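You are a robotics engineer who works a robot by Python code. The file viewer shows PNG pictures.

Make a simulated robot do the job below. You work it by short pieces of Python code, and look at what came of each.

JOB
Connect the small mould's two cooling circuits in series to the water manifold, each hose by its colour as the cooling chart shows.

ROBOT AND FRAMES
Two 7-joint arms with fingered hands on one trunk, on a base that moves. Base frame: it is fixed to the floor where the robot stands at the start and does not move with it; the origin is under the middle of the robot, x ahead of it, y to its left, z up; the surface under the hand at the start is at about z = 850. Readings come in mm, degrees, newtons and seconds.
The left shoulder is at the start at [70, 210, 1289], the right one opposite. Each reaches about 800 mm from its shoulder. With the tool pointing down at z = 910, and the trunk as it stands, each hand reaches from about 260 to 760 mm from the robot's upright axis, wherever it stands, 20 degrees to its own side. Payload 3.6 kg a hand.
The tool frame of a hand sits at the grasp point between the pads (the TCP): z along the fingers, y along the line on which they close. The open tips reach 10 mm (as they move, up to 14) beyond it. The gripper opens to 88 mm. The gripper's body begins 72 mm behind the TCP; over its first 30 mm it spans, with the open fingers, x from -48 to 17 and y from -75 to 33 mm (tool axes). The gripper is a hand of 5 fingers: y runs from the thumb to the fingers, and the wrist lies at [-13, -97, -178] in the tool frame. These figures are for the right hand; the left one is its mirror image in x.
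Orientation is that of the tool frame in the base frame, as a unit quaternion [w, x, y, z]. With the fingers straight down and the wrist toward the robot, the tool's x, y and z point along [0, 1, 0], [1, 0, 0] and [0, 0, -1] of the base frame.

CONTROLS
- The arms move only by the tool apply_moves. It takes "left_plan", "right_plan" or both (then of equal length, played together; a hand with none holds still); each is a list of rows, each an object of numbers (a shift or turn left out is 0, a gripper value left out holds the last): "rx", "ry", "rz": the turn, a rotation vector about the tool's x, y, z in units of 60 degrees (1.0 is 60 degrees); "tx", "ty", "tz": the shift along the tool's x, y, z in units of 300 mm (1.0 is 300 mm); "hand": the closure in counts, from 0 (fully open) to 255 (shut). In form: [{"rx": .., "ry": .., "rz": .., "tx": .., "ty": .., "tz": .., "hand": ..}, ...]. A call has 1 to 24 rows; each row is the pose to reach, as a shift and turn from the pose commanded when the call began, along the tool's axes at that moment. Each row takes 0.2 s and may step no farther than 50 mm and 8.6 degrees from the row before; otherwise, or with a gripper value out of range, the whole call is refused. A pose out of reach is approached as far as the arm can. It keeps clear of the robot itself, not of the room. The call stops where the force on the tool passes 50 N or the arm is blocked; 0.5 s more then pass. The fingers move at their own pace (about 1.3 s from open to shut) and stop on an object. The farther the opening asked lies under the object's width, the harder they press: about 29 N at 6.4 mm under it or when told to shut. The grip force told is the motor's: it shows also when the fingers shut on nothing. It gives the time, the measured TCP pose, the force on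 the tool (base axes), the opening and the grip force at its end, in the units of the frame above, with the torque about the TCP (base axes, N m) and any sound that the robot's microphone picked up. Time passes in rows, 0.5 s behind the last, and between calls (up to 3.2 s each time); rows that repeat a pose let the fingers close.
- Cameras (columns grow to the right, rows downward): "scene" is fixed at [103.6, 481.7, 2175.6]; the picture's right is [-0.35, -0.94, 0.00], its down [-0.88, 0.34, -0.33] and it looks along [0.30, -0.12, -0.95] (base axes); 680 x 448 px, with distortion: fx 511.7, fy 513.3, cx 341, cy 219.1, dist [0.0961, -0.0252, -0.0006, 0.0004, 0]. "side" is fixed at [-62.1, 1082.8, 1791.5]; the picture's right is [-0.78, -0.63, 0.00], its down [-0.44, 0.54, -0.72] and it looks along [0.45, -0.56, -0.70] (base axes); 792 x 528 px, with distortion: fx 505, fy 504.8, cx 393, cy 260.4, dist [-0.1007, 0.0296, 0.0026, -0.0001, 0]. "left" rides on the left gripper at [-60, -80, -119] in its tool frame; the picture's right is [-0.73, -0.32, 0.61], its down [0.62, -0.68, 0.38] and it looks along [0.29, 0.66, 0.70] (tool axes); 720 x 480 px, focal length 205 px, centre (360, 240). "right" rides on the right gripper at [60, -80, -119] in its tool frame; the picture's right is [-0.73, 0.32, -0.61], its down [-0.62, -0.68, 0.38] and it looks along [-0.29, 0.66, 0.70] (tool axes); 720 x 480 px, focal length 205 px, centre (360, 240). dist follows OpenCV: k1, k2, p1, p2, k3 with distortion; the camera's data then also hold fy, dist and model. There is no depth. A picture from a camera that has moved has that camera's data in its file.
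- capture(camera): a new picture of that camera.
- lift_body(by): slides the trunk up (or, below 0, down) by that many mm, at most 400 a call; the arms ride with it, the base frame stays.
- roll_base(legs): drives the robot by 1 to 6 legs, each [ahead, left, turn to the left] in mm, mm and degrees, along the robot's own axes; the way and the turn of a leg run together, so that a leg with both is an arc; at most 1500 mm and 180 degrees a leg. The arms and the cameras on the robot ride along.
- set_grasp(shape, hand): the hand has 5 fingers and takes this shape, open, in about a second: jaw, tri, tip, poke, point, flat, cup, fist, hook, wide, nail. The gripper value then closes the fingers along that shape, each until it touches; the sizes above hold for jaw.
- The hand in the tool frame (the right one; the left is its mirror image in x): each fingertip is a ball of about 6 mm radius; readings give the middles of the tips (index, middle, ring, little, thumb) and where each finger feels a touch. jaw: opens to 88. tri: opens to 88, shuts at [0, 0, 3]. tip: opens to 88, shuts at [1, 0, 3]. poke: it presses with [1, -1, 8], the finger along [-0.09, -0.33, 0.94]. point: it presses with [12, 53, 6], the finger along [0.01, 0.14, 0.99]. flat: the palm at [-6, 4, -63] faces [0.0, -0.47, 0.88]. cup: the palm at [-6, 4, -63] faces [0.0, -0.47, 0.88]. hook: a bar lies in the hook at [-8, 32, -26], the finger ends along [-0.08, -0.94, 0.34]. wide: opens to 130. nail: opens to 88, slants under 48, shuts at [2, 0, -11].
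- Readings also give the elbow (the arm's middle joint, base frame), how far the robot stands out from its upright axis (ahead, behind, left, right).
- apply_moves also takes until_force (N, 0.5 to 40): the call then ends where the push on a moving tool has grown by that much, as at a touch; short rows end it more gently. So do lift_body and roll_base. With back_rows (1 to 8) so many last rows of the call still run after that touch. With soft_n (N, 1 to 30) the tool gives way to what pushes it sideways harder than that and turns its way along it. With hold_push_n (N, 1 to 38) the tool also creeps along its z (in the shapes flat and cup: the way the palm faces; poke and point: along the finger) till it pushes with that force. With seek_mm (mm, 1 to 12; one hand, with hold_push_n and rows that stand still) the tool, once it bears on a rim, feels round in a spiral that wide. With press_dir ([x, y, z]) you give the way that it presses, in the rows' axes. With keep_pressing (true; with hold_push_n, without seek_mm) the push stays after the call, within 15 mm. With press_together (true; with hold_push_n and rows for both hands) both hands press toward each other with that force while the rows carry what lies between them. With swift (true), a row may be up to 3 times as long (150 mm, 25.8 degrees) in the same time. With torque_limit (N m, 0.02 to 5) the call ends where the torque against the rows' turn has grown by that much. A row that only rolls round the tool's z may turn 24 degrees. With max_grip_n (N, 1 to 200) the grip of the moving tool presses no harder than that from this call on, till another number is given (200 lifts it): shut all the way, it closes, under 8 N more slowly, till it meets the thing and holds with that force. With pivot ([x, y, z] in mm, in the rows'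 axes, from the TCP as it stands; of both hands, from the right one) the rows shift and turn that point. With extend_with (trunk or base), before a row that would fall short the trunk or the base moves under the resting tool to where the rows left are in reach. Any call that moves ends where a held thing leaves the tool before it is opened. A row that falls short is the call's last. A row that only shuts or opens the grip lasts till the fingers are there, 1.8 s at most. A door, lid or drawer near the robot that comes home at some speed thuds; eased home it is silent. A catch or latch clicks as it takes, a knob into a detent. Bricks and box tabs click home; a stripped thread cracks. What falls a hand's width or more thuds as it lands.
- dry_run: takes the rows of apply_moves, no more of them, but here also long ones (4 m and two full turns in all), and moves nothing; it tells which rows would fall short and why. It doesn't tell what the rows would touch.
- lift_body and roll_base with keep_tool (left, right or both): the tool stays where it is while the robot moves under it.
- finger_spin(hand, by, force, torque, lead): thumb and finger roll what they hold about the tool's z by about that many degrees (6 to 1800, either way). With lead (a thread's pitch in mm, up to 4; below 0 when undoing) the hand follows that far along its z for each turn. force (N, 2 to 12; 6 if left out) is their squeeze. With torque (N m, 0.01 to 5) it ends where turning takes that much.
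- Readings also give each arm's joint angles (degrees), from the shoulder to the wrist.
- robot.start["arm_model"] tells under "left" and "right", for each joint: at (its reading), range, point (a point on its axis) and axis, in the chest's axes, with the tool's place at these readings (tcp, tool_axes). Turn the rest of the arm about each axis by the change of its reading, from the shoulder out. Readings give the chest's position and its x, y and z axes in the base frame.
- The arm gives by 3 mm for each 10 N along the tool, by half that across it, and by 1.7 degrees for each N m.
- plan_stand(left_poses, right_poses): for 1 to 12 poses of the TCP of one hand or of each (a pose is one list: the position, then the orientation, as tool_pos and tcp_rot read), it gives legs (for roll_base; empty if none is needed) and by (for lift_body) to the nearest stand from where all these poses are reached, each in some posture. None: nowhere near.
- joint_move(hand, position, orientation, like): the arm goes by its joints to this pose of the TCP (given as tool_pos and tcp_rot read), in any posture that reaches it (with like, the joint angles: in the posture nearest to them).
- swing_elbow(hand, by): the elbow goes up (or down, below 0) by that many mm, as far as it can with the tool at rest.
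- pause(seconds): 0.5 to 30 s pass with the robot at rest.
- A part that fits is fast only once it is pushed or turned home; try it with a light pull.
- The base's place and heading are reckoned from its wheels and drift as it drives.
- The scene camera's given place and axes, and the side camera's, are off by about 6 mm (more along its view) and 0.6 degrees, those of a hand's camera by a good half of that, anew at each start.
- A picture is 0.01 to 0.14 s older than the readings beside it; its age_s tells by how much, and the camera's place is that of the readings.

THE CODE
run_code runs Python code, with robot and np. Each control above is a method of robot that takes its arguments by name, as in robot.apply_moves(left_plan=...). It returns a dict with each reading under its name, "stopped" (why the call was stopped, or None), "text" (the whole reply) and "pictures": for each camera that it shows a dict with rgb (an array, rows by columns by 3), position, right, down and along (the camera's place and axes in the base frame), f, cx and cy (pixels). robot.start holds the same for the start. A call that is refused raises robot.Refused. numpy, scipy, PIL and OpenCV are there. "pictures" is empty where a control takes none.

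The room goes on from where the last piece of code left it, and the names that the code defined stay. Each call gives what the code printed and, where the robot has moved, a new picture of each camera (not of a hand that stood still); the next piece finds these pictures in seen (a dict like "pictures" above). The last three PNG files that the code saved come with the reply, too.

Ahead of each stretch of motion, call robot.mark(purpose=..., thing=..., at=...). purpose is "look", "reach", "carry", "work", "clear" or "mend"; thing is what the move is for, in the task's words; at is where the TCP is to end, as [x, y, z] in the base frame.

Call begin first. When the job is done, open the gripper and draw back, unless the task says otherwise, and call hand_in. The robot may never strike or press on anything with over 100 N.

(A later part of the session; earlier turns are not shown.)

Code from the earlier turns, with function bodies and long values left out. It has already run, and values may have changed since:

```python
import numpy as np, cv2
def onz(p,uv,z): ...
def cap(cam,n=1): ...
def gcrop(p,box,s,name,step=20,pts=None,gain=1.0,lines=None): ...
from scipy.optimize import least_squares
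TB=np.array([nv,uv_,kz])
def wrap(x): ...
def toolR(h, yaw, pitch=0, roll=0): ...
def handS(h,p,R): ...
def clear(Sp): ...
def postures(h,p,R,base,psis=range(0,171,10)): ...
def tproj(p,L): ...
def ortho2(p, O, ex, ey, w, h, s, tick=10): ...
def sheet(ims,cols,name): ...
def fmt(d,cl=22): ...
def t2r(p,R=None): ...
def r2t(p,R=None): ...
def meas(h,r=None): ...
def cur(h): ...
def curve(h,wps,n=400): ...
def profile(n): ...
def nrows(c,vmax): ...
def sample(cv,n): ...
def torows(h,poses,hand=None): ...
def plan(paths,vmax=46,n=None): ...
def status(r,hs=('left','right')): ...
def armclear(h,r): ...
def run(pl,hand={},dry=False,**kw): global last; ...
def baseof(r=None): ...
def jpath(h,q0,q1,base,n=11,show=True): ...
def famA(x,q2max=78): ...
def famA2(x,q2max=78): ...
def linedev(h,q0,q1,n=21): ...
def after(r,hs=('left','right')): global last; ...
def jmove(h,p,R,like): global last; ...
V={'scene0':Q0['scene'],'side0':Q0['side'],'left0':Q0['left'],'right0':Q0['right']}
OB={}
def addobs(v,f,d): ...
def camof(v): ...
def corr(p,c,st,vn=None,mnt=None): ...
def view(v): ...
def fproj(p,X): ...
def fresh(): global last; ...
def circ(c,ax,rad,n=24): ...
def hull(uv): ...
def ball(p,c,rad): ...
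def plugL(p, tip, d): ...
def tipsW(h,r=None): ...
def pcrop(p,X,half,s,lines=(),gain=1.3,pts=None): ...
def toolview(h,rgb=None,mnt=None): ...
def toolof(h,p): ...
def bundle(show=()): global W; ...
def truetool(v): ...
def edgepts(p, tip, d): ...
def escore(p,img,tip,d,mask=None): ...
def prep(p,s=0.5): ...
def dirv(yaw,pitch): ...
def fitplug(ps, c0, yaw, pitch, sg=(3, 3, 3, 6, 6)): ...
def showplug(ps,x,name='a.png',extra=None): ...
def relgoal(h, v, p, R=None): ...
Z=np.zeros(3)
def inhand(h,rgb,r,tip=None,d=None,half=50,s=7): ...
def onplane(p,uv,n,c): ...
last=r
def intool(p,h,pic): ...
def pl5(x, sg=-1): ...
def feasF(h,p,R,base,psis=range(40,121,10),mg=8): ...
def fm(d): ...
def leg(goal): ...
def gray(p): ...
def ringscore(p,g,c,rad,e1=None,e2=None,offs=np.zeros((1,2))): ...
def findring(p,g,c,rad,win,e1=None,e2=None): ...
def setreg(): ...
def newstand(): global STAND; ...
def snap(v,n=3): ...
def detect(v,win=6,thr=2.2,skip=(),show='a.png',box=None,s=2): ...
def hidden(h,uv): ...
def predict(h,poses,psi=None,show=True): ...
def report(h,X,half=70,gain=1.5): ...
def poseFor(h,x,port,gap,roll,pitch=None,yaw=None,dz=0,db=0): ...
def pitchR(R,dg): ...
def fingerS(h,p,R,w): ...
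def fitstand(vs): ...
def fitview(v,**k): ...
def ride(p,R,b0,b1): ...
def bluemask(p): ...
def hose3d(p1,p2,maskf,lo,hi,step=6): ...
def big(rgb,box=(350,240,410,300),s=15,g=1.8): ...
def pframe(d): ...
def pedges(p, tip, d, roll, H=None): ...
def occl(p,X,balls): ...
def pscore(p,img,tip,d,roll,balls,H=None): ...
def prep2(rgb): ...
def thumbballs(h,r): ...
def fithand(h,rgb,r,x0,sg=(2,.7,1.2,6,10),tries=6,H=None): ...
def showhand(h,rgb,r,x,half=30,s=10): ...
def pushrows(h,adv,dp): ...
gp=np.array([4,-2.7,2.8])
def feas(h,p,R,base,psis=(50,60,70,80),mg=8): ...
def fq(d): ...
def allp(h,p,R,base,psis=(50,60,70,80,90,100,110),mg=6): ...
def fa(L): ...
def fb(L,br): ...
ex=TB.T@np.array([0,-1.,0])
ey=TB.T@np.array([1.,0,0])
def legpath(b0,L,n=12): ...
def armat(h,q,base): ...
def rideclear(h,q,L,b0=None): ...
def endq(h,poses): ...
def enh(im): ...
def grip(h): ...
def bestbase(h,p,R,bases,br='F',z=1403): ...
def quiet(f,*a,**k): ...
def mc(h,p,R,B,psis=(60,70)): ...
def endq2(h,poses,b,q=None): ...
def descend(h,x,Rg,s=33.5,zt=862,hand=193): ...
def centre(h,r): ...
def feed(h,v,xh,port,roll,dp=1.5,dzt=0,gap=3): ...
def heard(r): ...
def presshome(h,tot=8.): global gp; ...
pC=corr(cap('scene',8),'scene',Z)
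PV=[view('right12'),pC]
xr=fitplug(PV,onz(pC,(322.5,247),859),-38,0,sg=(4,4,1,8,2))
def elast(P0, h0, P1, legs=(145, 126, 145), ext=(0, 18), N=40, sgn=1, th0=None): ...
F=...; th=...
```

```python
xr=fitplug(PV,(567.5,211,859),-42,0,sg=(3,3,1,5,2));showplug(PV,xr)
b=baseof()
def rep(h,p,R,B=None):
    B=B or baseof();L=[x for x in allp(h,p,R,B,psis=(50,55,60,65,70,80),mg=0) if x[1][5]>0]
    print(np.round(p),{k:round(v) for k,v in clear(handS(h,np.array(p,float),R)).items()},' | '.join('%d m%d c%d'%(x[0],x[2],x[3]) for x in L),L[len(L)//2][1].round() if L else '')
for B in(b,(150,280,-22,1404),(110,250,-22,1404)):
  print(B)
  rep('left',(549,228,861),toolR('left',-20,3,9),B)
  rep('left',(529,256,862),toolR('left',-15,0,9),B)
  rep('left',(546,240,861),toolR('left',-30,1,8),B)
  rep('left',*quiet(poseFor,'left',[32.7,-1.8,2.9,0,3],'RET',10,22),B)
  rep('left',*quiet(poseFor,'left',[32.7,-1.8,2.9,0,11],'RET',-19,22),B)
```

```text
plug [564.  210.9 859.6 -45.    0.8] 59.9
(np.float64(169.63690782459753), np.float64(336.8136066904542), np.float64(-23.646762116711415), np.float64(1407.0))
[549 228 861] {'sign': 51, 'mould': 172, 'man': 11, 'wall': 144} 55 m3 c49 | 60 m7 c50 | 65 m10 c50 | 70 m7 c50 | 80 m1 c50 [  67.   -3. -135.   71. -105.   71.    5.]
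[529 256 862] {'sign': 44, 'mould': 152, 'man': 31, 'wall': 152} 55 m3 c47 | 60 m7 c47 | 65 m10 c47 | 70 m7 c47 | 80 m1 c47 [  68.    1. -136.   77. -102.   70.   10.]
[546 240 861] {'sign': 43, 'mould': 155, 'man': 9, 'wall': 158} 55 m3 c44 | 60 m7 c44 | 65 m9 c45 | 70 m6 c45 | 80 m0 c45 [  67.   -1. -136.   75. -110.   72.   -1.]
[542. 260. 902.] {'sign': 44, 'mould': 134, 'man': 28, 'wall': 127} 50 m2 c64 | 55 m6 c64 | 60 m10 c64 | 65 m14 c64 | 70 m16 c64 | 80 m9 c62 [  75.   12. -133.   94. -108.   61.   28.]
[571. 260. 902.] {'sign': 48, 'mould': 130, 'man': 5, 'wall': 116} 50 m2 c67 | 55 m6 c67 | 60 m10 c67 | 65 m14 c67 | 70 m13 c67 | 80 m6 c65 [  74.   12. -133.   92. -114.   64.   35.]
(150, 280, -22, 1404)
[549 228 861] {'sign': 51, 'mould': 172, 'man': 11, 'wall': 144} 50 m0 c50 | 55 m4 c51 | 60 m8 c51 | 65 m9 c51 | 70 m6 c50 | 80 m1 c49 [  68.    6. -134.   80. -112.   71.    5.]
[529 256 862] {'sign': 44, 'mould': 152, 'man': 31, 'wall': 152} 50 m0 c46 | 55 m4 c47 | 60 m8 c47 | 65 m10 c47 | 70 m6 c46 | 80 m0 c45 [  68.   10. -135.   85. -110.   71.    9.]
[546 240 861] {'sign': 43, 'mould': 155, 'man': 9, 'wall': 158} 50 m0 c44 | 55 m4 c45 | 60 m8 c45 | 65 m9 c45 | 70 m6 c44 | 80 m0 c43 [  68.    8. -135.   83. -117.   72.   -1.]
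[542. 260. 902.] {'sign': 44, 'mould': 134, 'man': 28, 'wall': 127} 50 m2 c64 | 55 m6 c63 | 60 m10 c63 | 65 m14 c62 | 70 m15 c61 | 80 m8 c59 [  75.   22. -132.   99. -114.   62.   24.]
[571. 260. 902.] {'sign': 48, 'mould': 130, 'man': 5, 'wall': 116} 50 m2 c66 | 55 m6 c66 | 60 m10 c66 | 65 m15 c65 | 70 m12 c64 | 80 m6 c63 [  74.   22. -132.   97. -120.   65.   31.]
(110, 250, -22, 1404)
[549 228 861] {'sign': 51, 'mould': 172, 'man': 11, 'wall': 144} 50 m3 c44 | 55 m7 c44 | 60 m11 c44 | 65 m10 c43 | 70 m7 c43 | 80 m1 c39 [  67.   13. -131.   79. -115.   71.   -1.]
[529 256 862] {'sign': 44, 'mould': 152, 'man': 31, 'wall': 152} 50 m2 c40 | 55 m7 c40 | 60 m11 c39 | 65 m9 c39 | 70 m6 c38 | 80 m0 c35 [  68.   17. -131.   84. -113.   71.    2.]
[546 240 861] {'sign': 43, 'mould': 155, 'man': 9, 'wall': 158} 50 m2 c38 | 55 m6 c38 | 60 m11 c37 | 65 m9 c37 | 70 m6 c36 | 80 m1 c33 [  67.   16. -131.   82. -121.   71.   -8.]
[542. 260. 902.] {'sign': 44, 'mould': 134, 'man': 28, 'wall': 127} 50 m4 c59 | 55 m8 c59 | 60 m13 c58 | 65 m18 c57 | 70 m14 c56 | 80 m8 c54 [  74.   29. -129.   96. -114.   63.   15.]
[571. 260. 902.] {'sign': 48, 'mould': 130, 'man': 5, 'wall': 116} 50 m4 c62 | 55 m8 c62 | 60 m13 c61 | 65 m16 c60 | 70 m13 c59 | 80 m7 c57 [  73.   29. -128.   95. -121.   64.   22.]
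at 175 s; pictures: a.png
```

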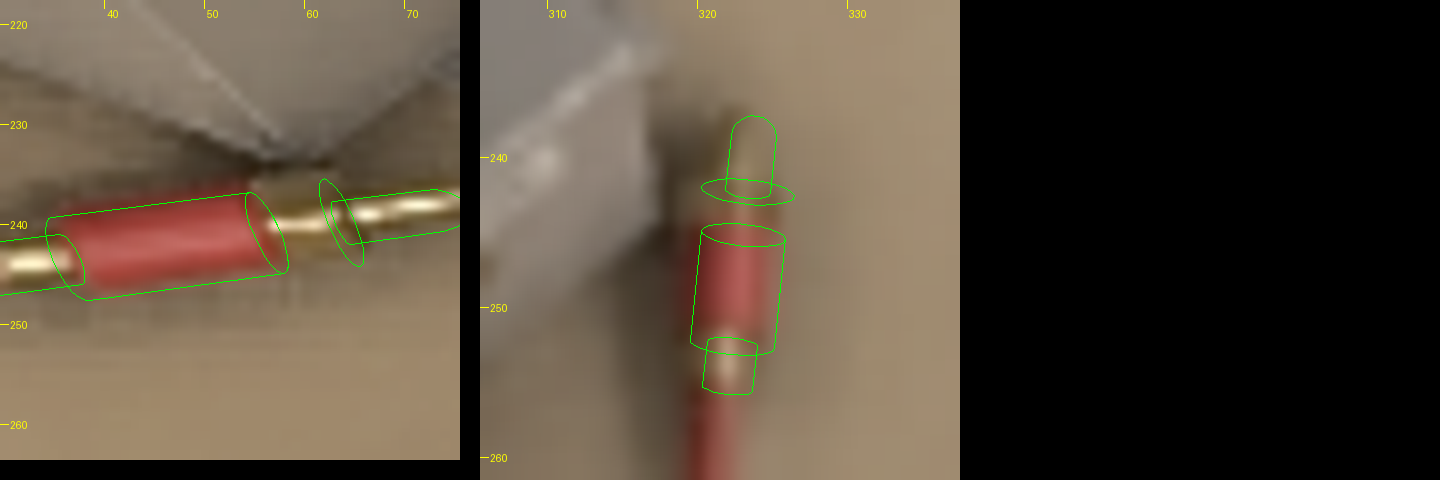

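```python
pc,Rc=cur('left');p0=pc+[3.5,0,0]
Rp=toolR('left',-22,3,9)
wps=[(pc+[-6,7,30],Rc),((548,440,965),toolR('left',-3,4,22)),((548,310,955),toolR('left',-12,3,17)),((547,236,912),toolR('left',-20,3,11)),((547,229,884),Rp)]
pl=plan({'left':wps},vmax=44)
P=[(p0,Rc),(p0,Rc)]+pl['left'];print(len(P))
mn=predict('left',P)
r=run({'left':P+[(np.array((547,229,861.)),Rp),(np.array((527,256,861.)),toolR('left',-15,0,9))]},dry=True)
```

```text
12
0 [565.6 490.1 901.4] 61 [  61.2   57.2 -125.8  115.  -146.3   67.8   25. ] 13 arm 44 {'sign': 30, 'mould': 10, 'man': 83, 'wall': 124}
1 [565.6 490.1 901.4] 61 [  61.2   57.2 -125.8  115.  -146.3   67.8   25. ] 13 arm 44 {'sign': 30, 'mould': 10, 'man': 83, 'wall': 124}
2 [559.  495.6 917.3] 61 [  62.9   59.9 -126.7  119.2 -146.8   69.5   25. ] 12 arm 41 {'sign': 22, 'mould': 17, 'man': 94, 'wall': 130}
3 [552.6 487.  946.7] 65 [  66.3   62.7 -125.4  124.9 -142.5   72.6   20.4] 8 arm 55 {'sign': 29, 'mould': 22, 'man': 94, 'wall': 131}
4 [548.2 448.7 964.1] 69 [  72.2   57.  -126.4  125.8 -133.2   73.9   18.4] 7 arm 75 {'sign': 47, 'mould': 22, 'man': 70, 'wall': 127}
5 [548.  406.1 964.2] 69 [  76.7   45.9 -129.3  122.4 -126.5   73.6   20.8] 7 arm 69 {'sign': 51, 'mould': 20, 'man': 39, 'wall': 126}
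6 [548.  363.5 961.3] 69 [  78.5   35.3 -129.9  117.4 -120.6   73.6   21.8] 7 arm 55 {'sign': 50, 'mould': 38, 'man': 30, 'wall': 128}
7 [548.  321.  956.6] 69 [  79.    25.7 -129.3  110.8 -115.    73.8   20.2] 7 arm 53 {'sign': 49, 'mould': 77, 'man': 26, 'wall': 130}
8 [547.7 279.9 945.9] 69 [  77.9   16.2 -128.9  102.1 -110.5   74.9   16.7] 6 arm 60 {'sign': 42, 'mould': 119, 'man': 20, 'wall': 135}
9 [547.1 244.2 922.9] 65 [  76.7    5.5 -132.4   90.6 -105.4   72.8   12.3] 8 arm 57 {'sign': 32, 'mould': 155, 'man': 17, 'wall': 142}
10 [547.  231.2 898. ] 57 [  76.3   -3.1 -139.7   81.9  -99.6   67.8    9.2] 7 arm 47 {'sign': 32, 'mould': 168, 'man': 12, 'wall': 147}
11 [547. 229. 884.] 57 [  73.8   -4.7 -140.6   77.9  -99.7   67.7    7.4] 6 arm 45 {'sign': 36, 'mould': 170, 'man': 12, 'wall': 149}
every row is in reach
left fingertips at the last pose, as now bent (base frame): [[420.0, 426.0, 856.0], [405.0, 424.0, 857.0], [393.0, 419.0, 916.0], [383.0, 417.0, 920.0], [413.0, 402.0, 861.0]]
at 175 s; pictures: scene, side
```

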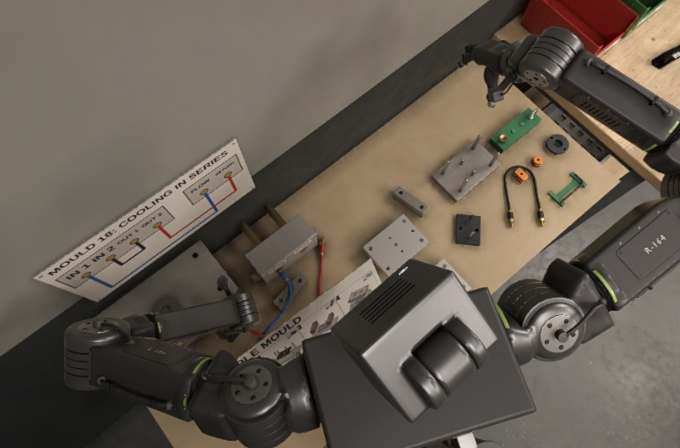

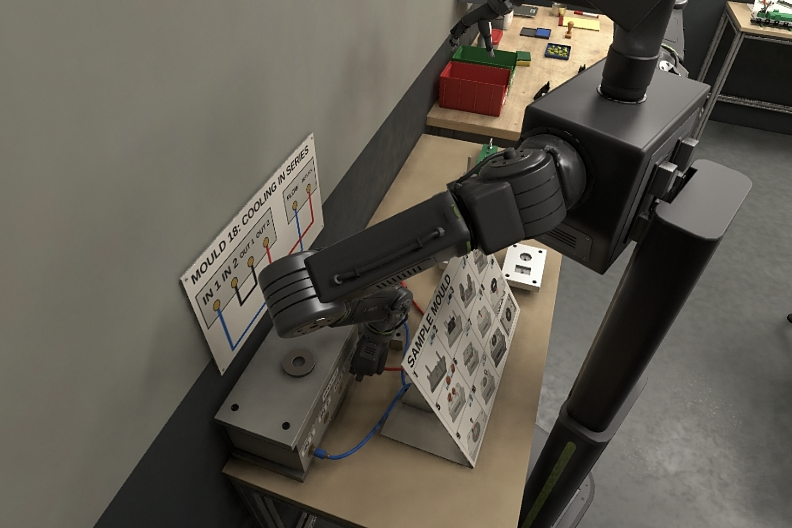

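```python
robot.mark(purpose='clear',thing='red hose plug in OUT 2',at=[float(v) for v in t2r(p0)])
r=run({'left':[(p0,Rc)]},hand={'left':180})
robot.mark(purpose='reach',thing='red hose, just behind its free plug',at=[float(v) for v in t2r((547,229,861))])
wps[0]=(pc+[-4,7,30],toolR('left',-2,9,21))
pl=plan({'left':wps},vmax=42)
r=run(pl,hand={'left':185})
snap('left40');rgb=V['left40']['rgb'];detect('left40',win=8,show='b.png')
pm,Rm=r2t(*meas('left',r));dd=Rm.T@dirv(-44,0);tt=Rm.T@(np.array([565,211,858.6])+32*dirv(-44,0)-pm);s_=tt[0]/dd[0];c_=tt-s_*dd
x0=[s_,c_[1],c_[2],np.degrees(np.arctan2(dd[1],-dd[0])),np.degrees(np.arcsin(dd[2]))];print(np.round(x0,1))
x=fithand('left',rgb,last,x0,sg=(3,3,.7,5,3),tries=4)
showhand('left',rgb,last,x,s=12).save('a.png')
```

```text
left rows 1 off [-0.2 -0.4  0.8] 0.45
t 176.7 stopped None trunk [52.3, 370.3, 1407.0] base [48.6, 367.8, -3.7]
left T [565.4 489.7 902.2] F [-1.1 -0.1 -1.2] w 23.9 g 0.1 q [61.2, 57.5, -125.8, 115.6, -146.9, 68.1, 24.9] sw 61 clr {'sign': 29, 'mould': 10, 'man': 83, 'wall': 112}
   left joints allow a turn about the tool's z of : [20.0, -320.0]
   stops so far : 1
left rows 11 off [ 0.9 -0.4 -0.4] 0.44
t 180.4 stopped None trunk [53.7, 367.6, 1405.5] base [48.5, 367.8, -3.7]
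left T [547.9 228.6 883.6] F [ 0.6 -0.4 -0.1] w 23.4 g 0.1 q [69.4, 0.7, -131.7, 78.9, -108.6, 75.2, 6.4] sw 68 clr {'sign': 36, 'mould': 170, 'man': 12, 'wall': 102}
   left joints allow a turn about the tool's z of : [70.0, -190.0]
   stops so far : 1
hole_fr [-0.  -1.1] 4.0; 
[ 54.6   2.4  25.  -21.6   6.4]
   [56.2, 3.0, 24.8, -20.2, 5.6] 60 546.7 tip [-52.5 -16.3  30.2]
   [56.4, 3.2, 24.6, -20.3, 5.9] 14 538.5 tip [-52.6 -16.2  30.4]
   [55.3, 1.8, 25.0, -16.7, 7.0] 20 528.6 tip [-52.6 -13.9  31.7]
at 180 s; pictures: scene, left, side, b.png, a.png
```

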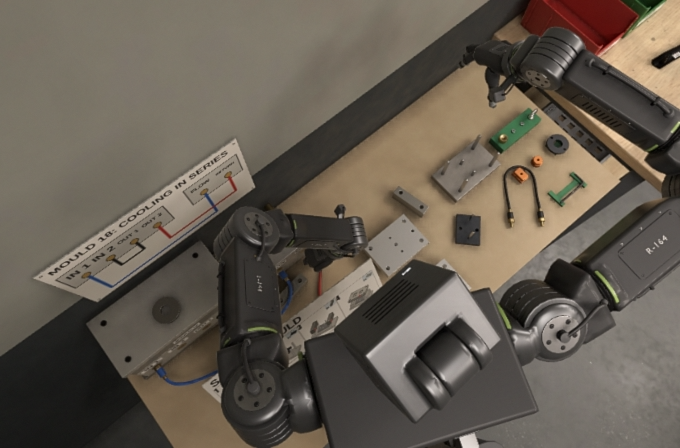

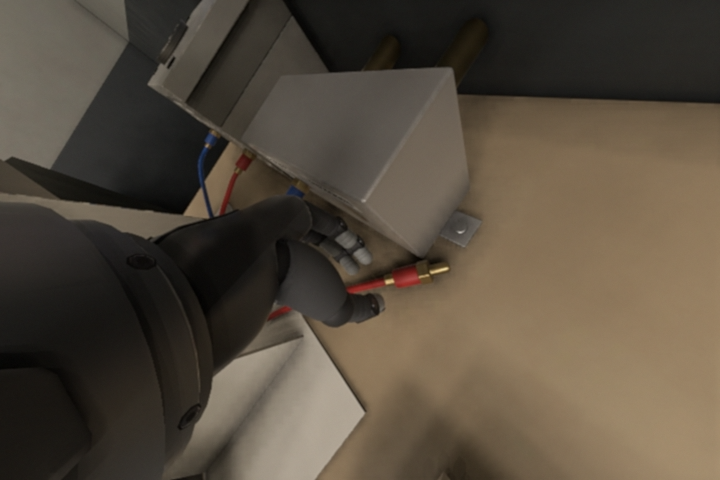

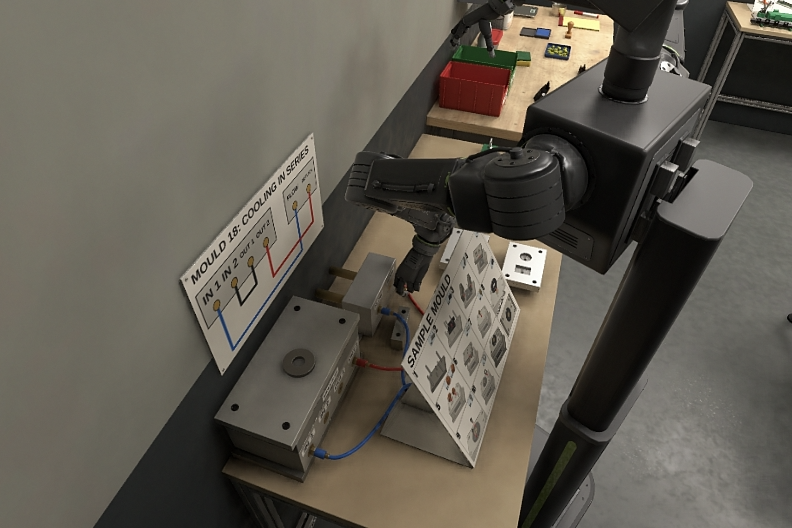

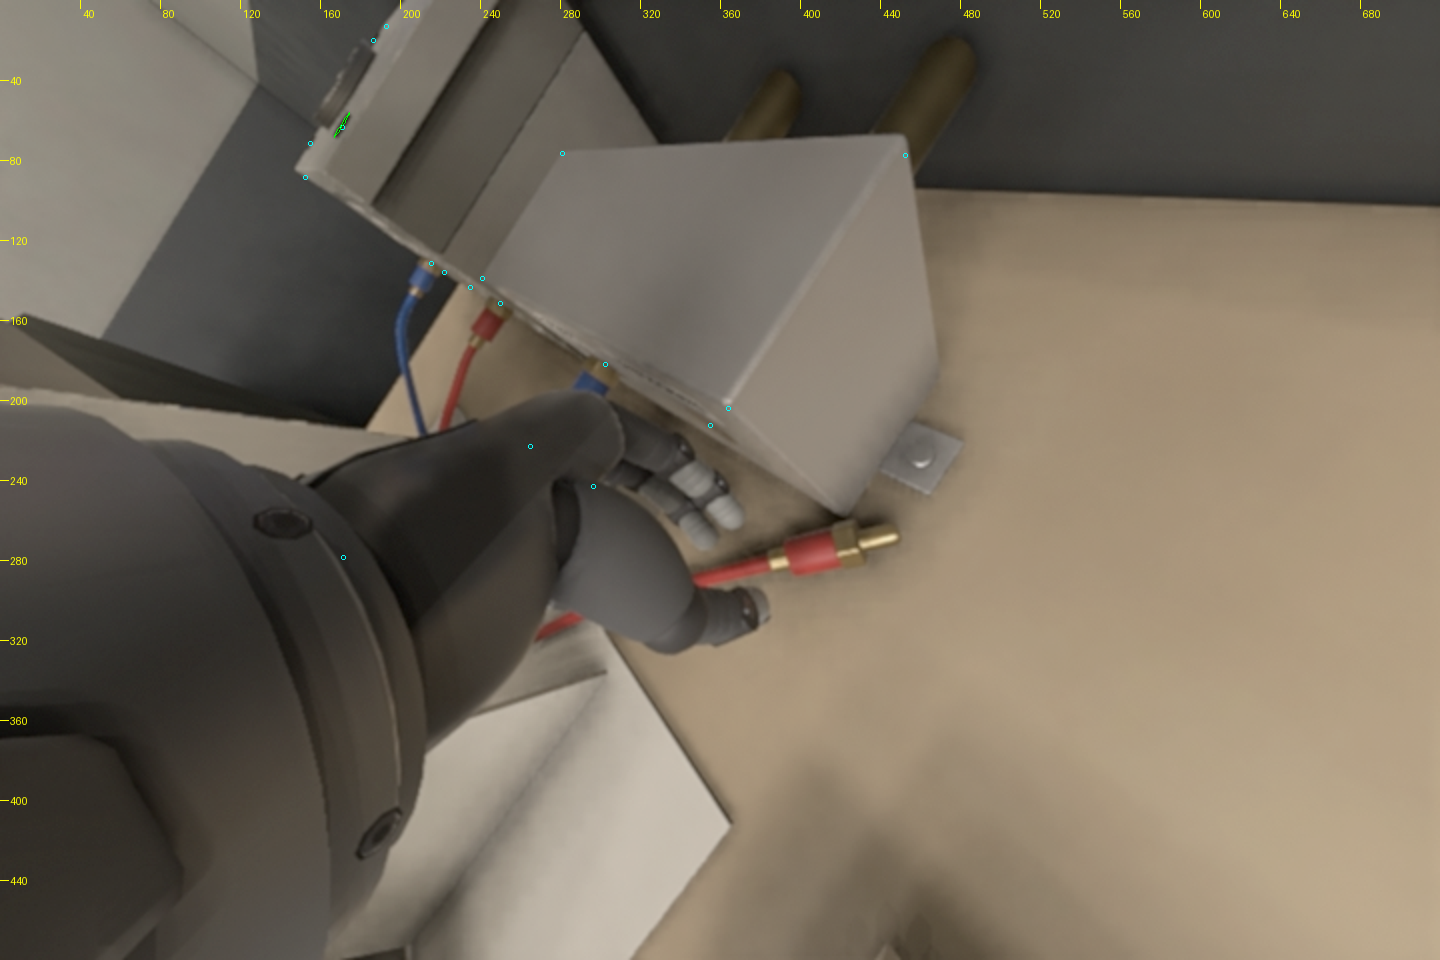

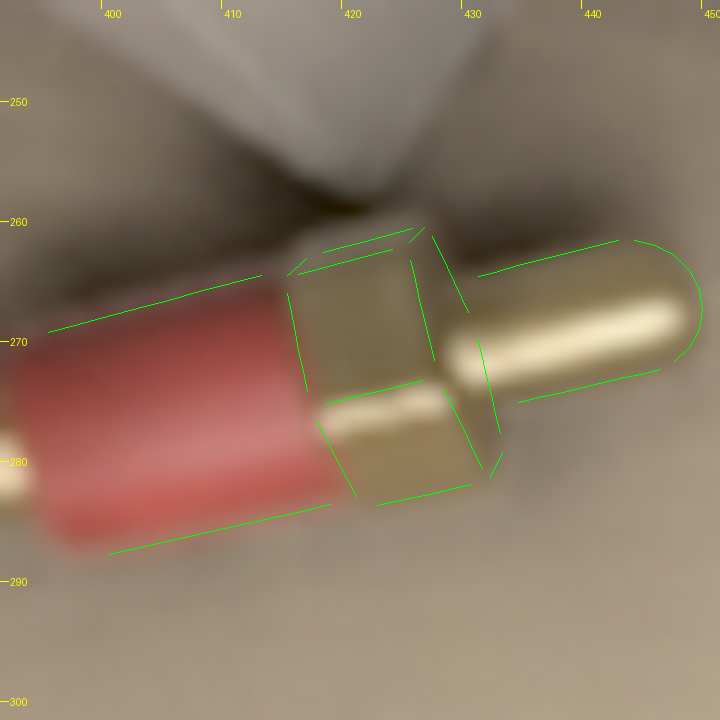

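```python
Rp=toolR('left',-26,2,7)
r=descend('left',x,Rp,s=58,hand=198)
print(r['left_fingertips'])
p1,R1=cur('left')
r=run({'left':[(p1+[0,0,-.3],R1)]*2},hand={'left':255},max_grip_n=6)
print(r['left_fingertips']);centre('left',r)
snap('left41');gcrop(V['left41'],(300,200,480,340),7,'a.png',gain=1.5)
```

```text
plug [547.7 228.5 858.7] yaw -42.5 pitch 0.7
left rows 10 off [0.1 0.3 5. ] 0.31
t 182.8 stopped stopped in row 9 (left hand): the force on the tool changed by as much as was asked; the commanded pose now lies on the row's line, as far along as the tool got trunk [54.3, 368.2, 1407.0] base [48.5, 367.8, -3.7]
left T [547.8 230.2 862.2] F [ 0.2 -0.2  0.2] w 20.6 g 0.1 q [65.4, -1.2, -132.0, 72.7, -110.7, 75.6, 0.5] sw 70 clr {'sign': 44, 'mould': 167, 'man': 10, 'wall': 116}
   left joints allow a turn about the tool's z of : [70.0, -190.0]
   stops so far : 1
   stopped in row 9 (left hand) : the force on the tool changed by as much as was asked; the commanded pose now lies on the row's line, as far along as the tool got
[[-6.9, 15.7, 3.0], [7.0, 15.7, 2.9], [20.5, -5.5, -45.9], [30.6, -7.0, -50.7], [-0.9, -16.5, 2.7]]
left rows 2 off [-0.5 -1.1  2. ] 0.0
t 184.5 stopped None trunk [53.8, 368.4, 1407.1] base [48.5, 367.8, -3.7]
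left T [547.3 229.1 863.9] F [0.5 0.3 3.3] w 0.1 g 4.7 q [65.6, -1.1, -131.9, 73.1, -110.7, 75.7, 0.7] sw 70 clr {'sign': 43, 'mould': 168, 'man': 10, 'wall': 116}
   left_touch : [[-8.9, -0.3, 5.2], None, None, None, None]
   left joints allow a turn about the tool's z of : [70.0, -190.0]
   stops so far : 1
[[-7.5, 3.8, 3.7], [6.0, 4.9, 4.6], [20.8, -6.3, -48.2], [30.2, -7.3, -52.6], [-2.9, -9.0, 4.2]]
touch [[-8.9, -0.3, 5.2], None, None, None, None]
at 185 s; pictures: scene, left, side, a.png
```

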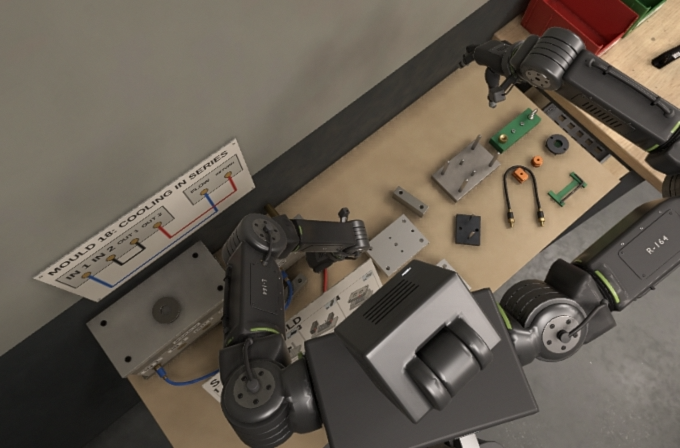

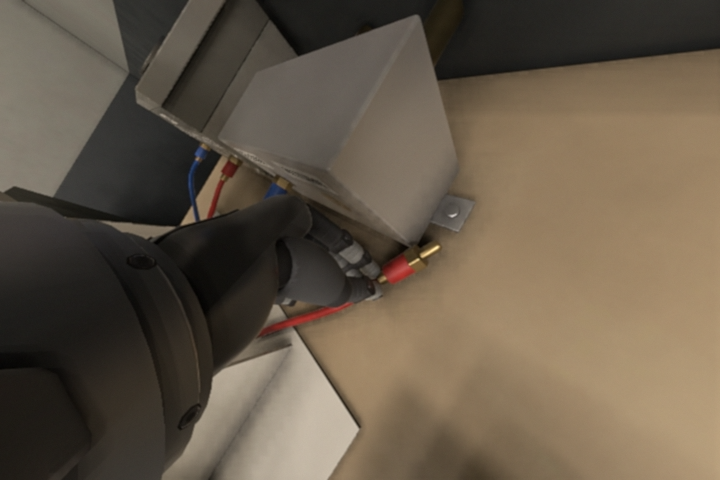

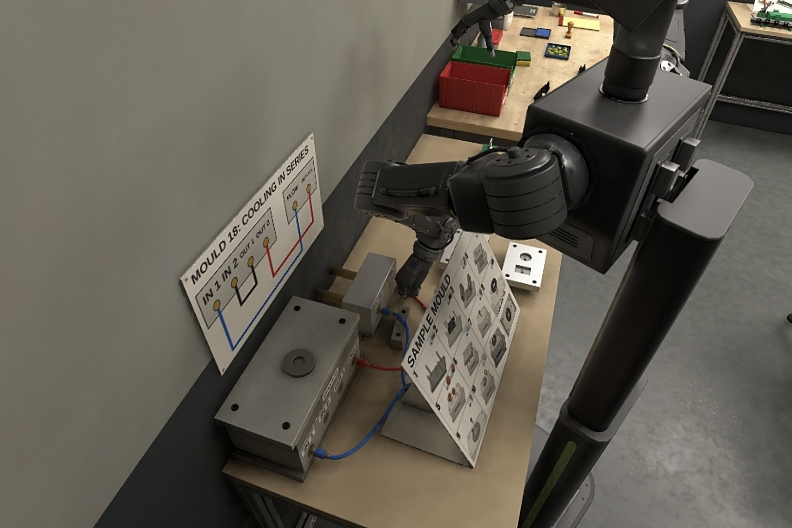

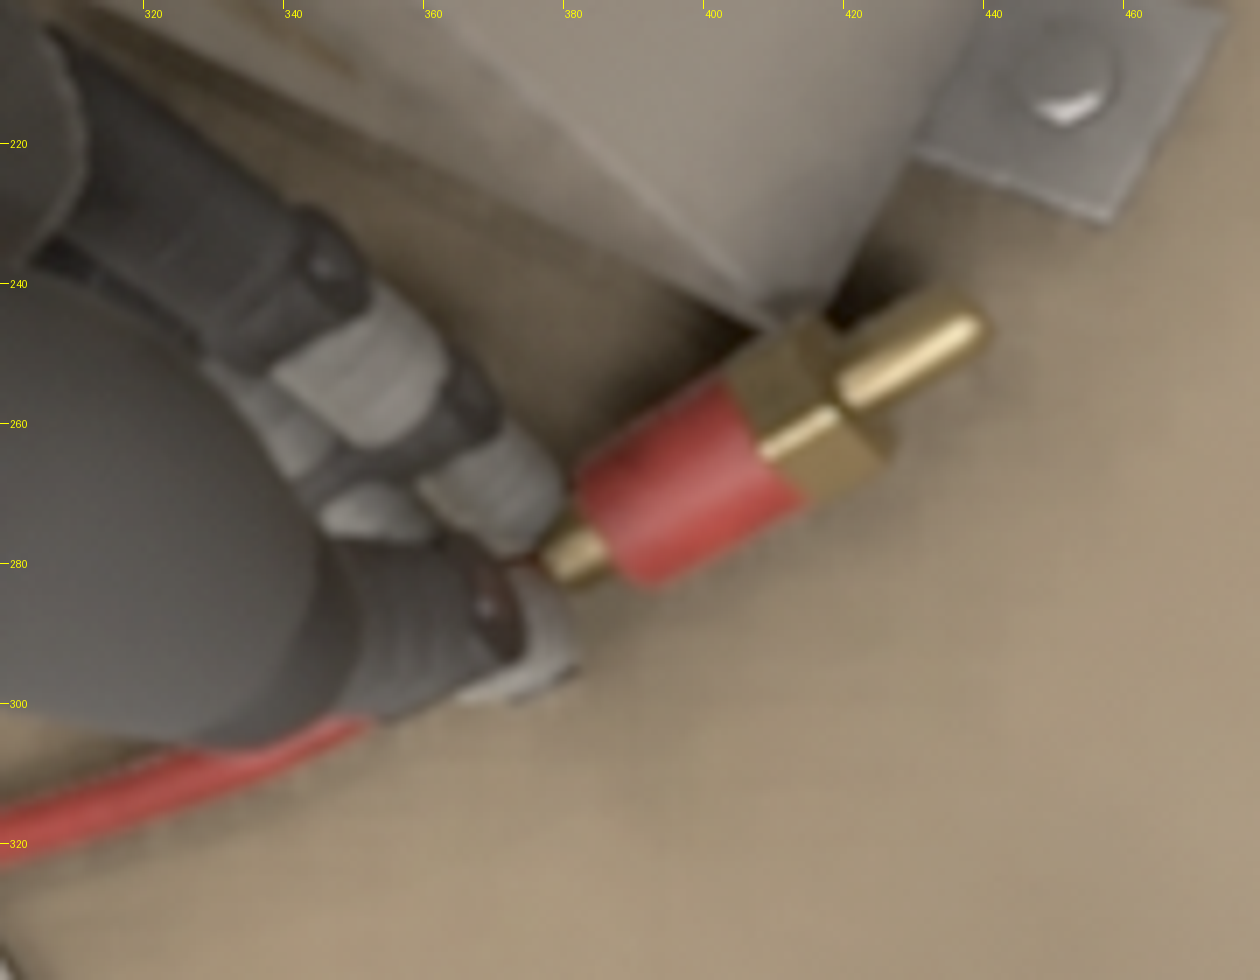

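```python
robot.mark(purpose='work',thing='red hose, drawn clear of the manifold',at=[float(v) for v in t2r((524,254,862))])
p1,R1=cur('left')
r=run(plan({'left':[(p1+[-24,24,0.3],toolR('left',-24,1,7))]},vmax=8))
print(r['left_fingertips']);centre('left',r)
snap('left42');gcrop(V['left42'],(300,200,480,340),7,'a.png',gain=1.5)
```

```text
left rows 7 off [-0.2 -1.3  3.6] 0.16
t 186.4 stopped None trunk [53.9, 368.4, 1407.1] base [48.5, 367.8, -3.7]
left T [523.6 252.8 865.8] F [ 0.2 -0.2  1. ] w 0.1 g 4.6 q [65.6, 1.5, -132.5, 80.1, -111.4, 76.6, 6.7] sw 71 clr {'sign': 26, 'mould': 158, 'man': 34, 'wall': 109}
   left_touch : [[-9.3, -0.7, 4.7], None, None, None, [-6.2, -7.9, 5.9]]
   left joints allow a turn about the tool's z of : [70.0, -190.0]
   stops so far : 1
[[-7.8, 3.5, 3.6], [5.6, 4.3, 4.7], [21.3, -5.3, -52.7], [30.7, -5.3, -58.5], [-2.9, -9.0, 4.2]]
touch [[-9.3, -0.7, 4.7], None, None, None, [-6.2, -7.9, 5.9]]
at 187 s; pictures: scene, left, side, a.png
```

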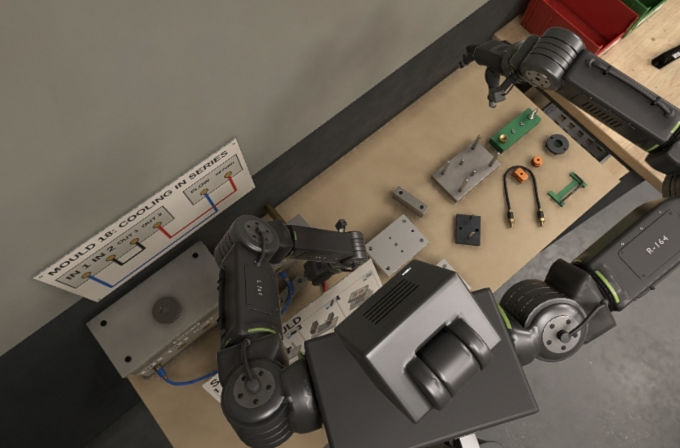

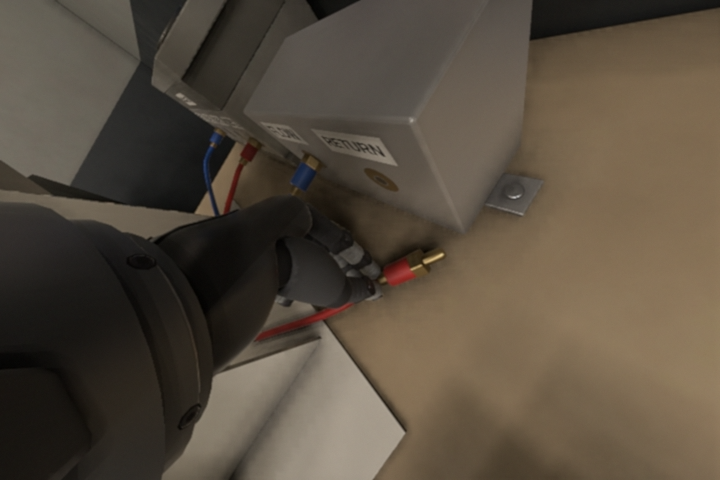

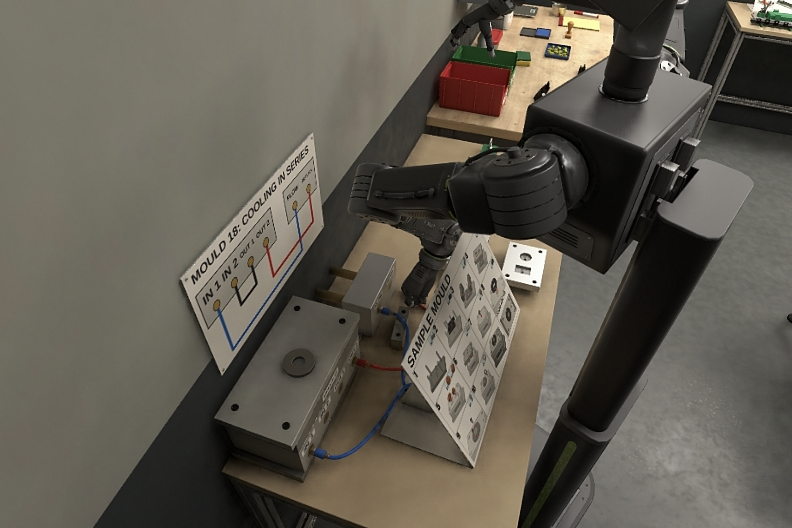

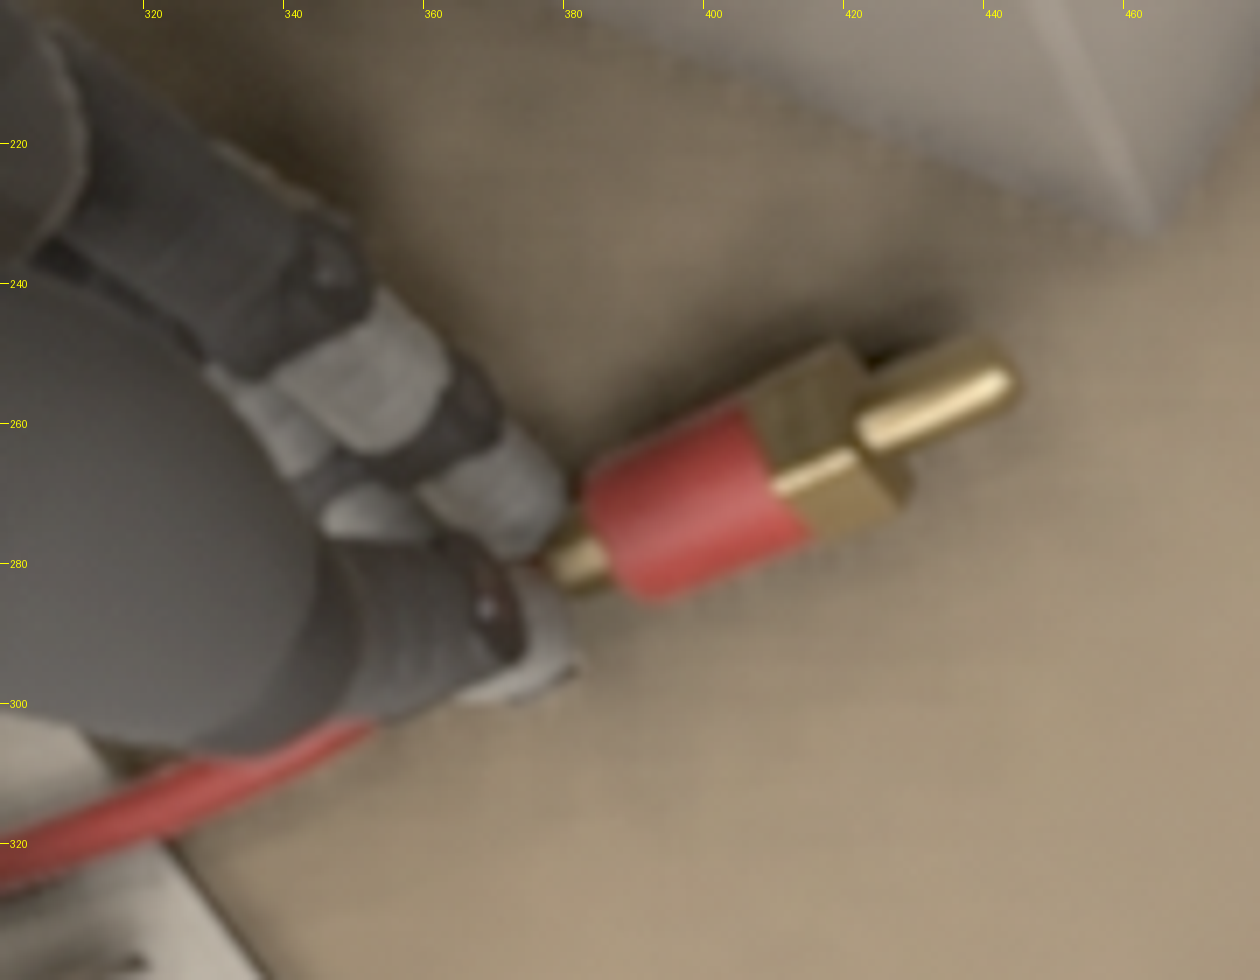

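```python
robot.mark(purpose='reach',thing='red hose, free plug',at=[float(v) for v in t2r((543,239,861))])
p1,R1=cur('left')
r=run({'left':[(p1,R1)]},hand={'left':184})
r=run(plan({'left':[(p1+[8,-6,12],toolR('left',-28,1,7)),((542,239,877),toolR('left',-32,1,7))]},vmax=16))
snap('left43');rgb=V['left43']['rgb']
pm,Rm=r2t(*meas('left',r))
def x0of(h,c,yaw,pit=0):
    pm,Rm=r2t(*meas(h,last));sg=-1 if h=='left' else 1
    dd=Rm.T@dirv(yaw,pit);tt=Rm.T@(np.array(c,float)+32*dirv(yaw,pit)-pm);s_=tt[0]/dd[0];c_=tt-s_*dd
    return np.array([s_,c_[1],c_[2],np.degrees(np.arctan2(dd[1],sg*dd[0])),np.degrees(np.arcsin(dd[2]))])
x0=x0of('left',(543,237,858.6),-40);print(x0)
x=fithand('left',rgb,last,x0,sg=(4,4,.7,6,3),tries=6)
sheet([showhand('left',rgb,last,x,s=12),gcrop(V['left43'],(300,180,480,360),4,None,gain=1.5)],2,'a.png')
```

```text
left rows 1 off [-0.8 -0.9  1.9] 0.14
t 187.8 stopped None trunk [54.2, 367.9, 1407.1] base [48.5, 367.8, -3.7]
left T [523.  253.3 864.1] F [ 0.7 -1.4  0.4] w 26.1 g 0.0 q [65.5, 1.4, -132.5, 79.8, -111.3, 76.6, 6.6] sw 71 clr {'sign': 26, 'mould': 158, 'man': 34, 'wall': 110}
   left_mean force : [0.51, -1.35, 0.68]
   left_touch : [None, [11.3, 47.6, -28.5], None, None, None]
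   right_mean force : [0.24, 0.03, 0.09]
   left joints allow a turn about the tool's z of : [70.0, -190.0]
   stops so far : 1
left rows 5 off [-1.6  0.4  1.5] 0.12
t 189.4 stopped None trunk [54.1, 368.5, 1407.1] base [48.5, 367.8, -3.7]
left T [540.4 239.5 878.5] F [-0.3  0.4  0.4] w 25.1 g 0.1 q [68.6, 0.8, -133.1, 80.7, -112.6, 76.4, -0.1] sw 68 clr {'sign': 27, 'mould': 157, 'man': 14, 'wall': 105}
   left joints allow a turn about the tool's z of : [70.0, -350.0]
   stops so far : 1
[35.2  2.1 19.8 -7.9  2. ]
   [36.9, -1.0, 19.6, -8.3, 1.4] 0 501.6 tip [-36.5  -6.3  20.5]
   [36.9, -0.5, 19.7, -8.4, 2.7] 14 481.2 tip [-36.5  -5.8  21.4]
   [36.8, -0.9, 19.4, -8.5, 1.7] 13 480.7 tip [-36.4  -6.3  20.5]
at 189 s; pictures: scene, left, side, a.png
```

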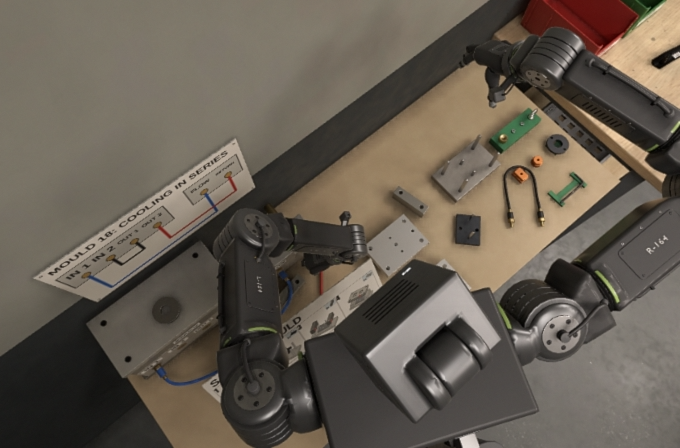

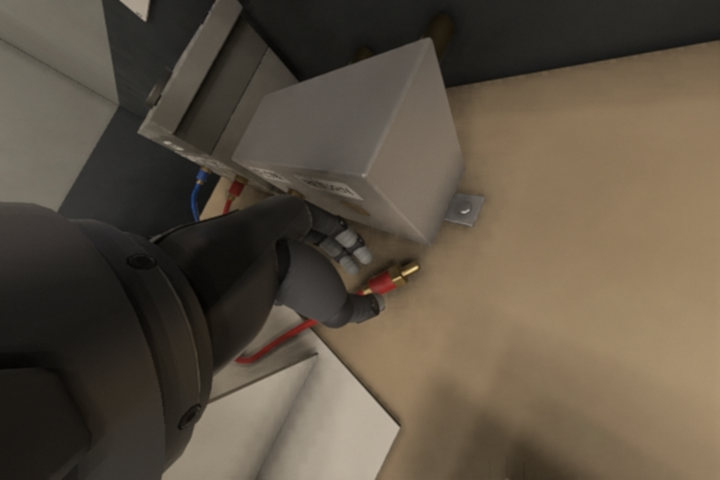

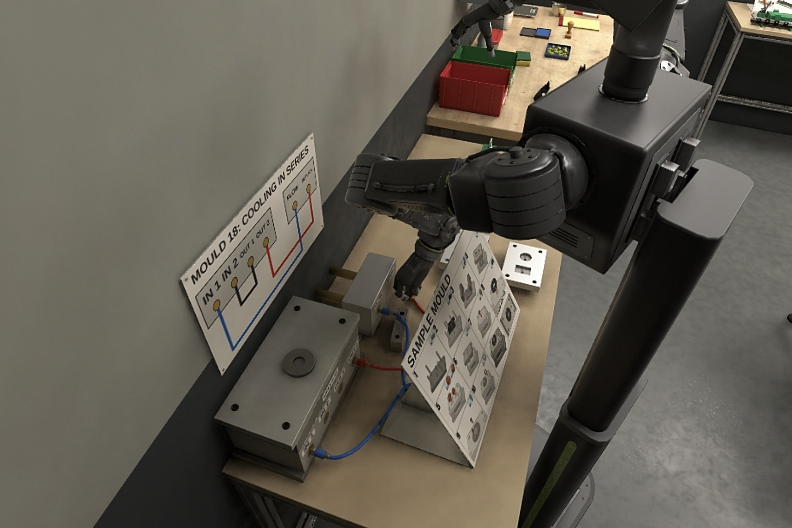

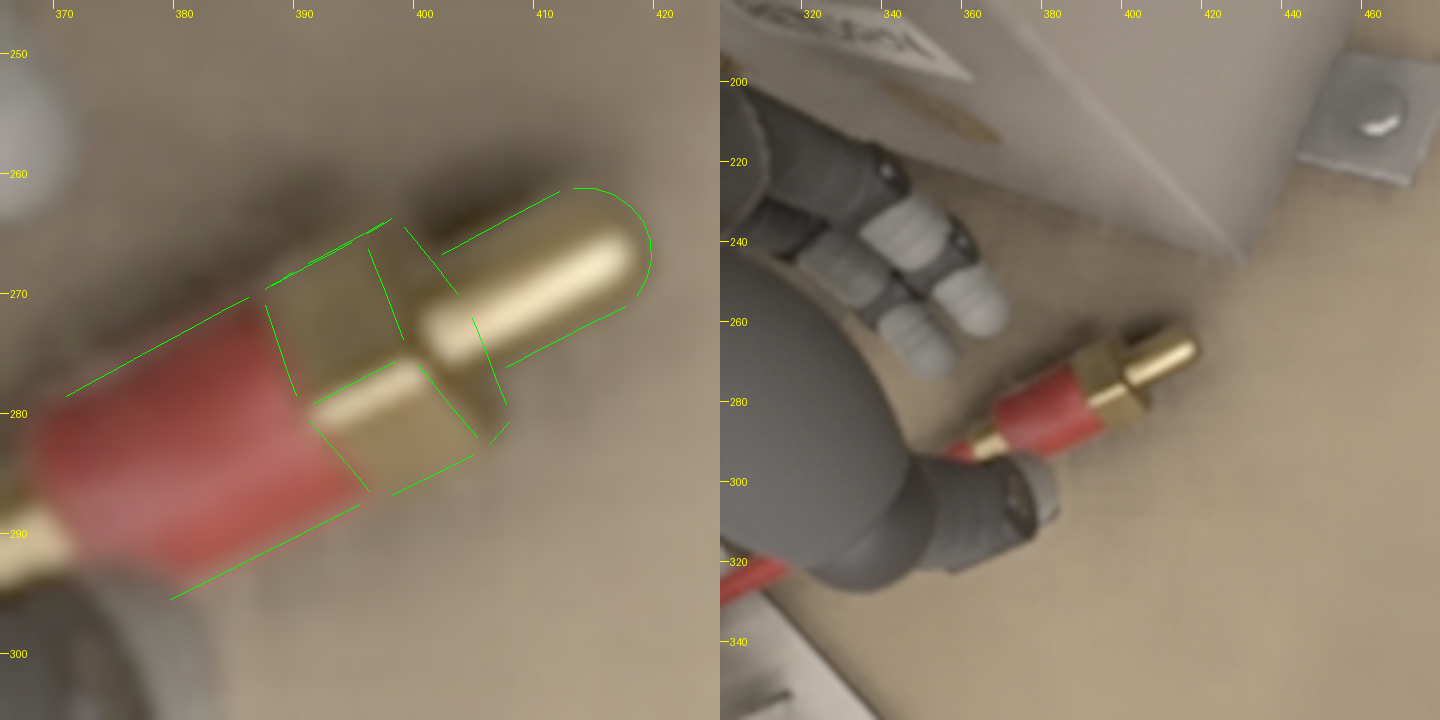

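```python
Rp=toolR('left',-31,2.5,6)
r=descend('left',x,Rp,s=34,hand=194)
print(r['left_fingertips'])
t=r.get('left_touch')
if not t or all(q is None or q[2]>4 for q in t):
    p1,R1=cur('left');p1=p1+[0,0,-1.0]
    r=run({'left':[(p1,R1),(p1+[0,0,.3],R1),(p1+[0,0,.5],R1)]},hand={'left':255},max_grip_n=7.5)
    print(r['left_fingertips']);cm=centre('left',r)
    snap('left44');rgb=V['left44']['rgb']
    x=fithand('left',rgb,last,[34,cm[1] if cm is not None else -1.5,2.5,-2,2],sg=(2,.4,2,5,6),tries=4)
    showhand('left',rgb,last,x,s=12).save('a.png')
```

```text
plug [541.1 234.6 859.2] yaw -40.3 pitch 0.6
left rows 8 off [ 0.2 -1.3  7.8] 0.2
t 191.8 stopped stopped in row 8 (left hand): the force on the tool changed by as much as was asked; the commanded pose now lies on the row's line, as far along as the tool got trunk [54.1, 368.2, 1407.0] base [48.5, 367.8, -3.7]
left T [542.6 234.2 864. ] F [ 0.1 -0.3  0.7] w 20.9 g 0.1 q [65.7, -1.3, -133.6, 75.4, -113.2, 76.1, 0.3] sw 69 clr {'sign': 34, 'mould': 162, 'man': 14, 'wall': 115}
   left joints allow a turn about the tool's z of : [70.0, -190.0]
   stops so far : 1
   stopped in row 8 (left hand) : the force on the tool changed by as much as was asked; the commanded pose now lies on the row's line, as far along as the tool got
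[[-7.2, 15.0, 2.6], [6.5, 16.9, 4.2], [20.5, -5.5, -46.5], [31.6, -7.2, -52.1], [0.4, -16.8, 3.5]]
left rows 3 off [-1.  -0.2 -1.3] 0.0
t 192.9 stopped None trunk [54.1, 368.3, 1407.1] base [48.5, 367.8, -3.7]
left T [541.6 234.  862.2] F [-1.4  0.1 -0.2] w 11.2 g 7.0 q [65.9, -1.3, -133.6, 75.5, -113.2, 76.1, 0.3] sw 69 clr {'sign': 34, 'mould': 163, 'man': 15, 'wall': 117}
   left_touch : [[-7.8, 6.0, 3.2], [6.5, 9.4, 3.4], None, None, [-0.9, -9.5, 4.5]]
   left joints allow a turn about the tool's z of : [70.0, -190.0]
   stops so far : 1
[[-8.3, 10.5, 3.4], [7.2, 12.4, 2.4], [20.4, -6.4, -48.1], [30.0, -6.6, -53.5], [-0.5, -12.8, 3.3]]
mid of tips [-0.5 -0.7  3.1] mid of touches [-0.8 -0.9  3.9]
   [33.1, -1.4, 6.2, -13.0, 1.9] 14 448.1 tip [-32.2  -8.9   7.3]
   [32.1, -1.8, 6.3, -7.5, 3.6] 29 429.8 tip [-31.7  -6.    8.3]
   [33.4, -0.8, 3.9, -6.4, 2.8] 34 315.5 tip [-33.1  -4.5   5.6]
at 193 s; pictures: scene, left, side, a.png
```

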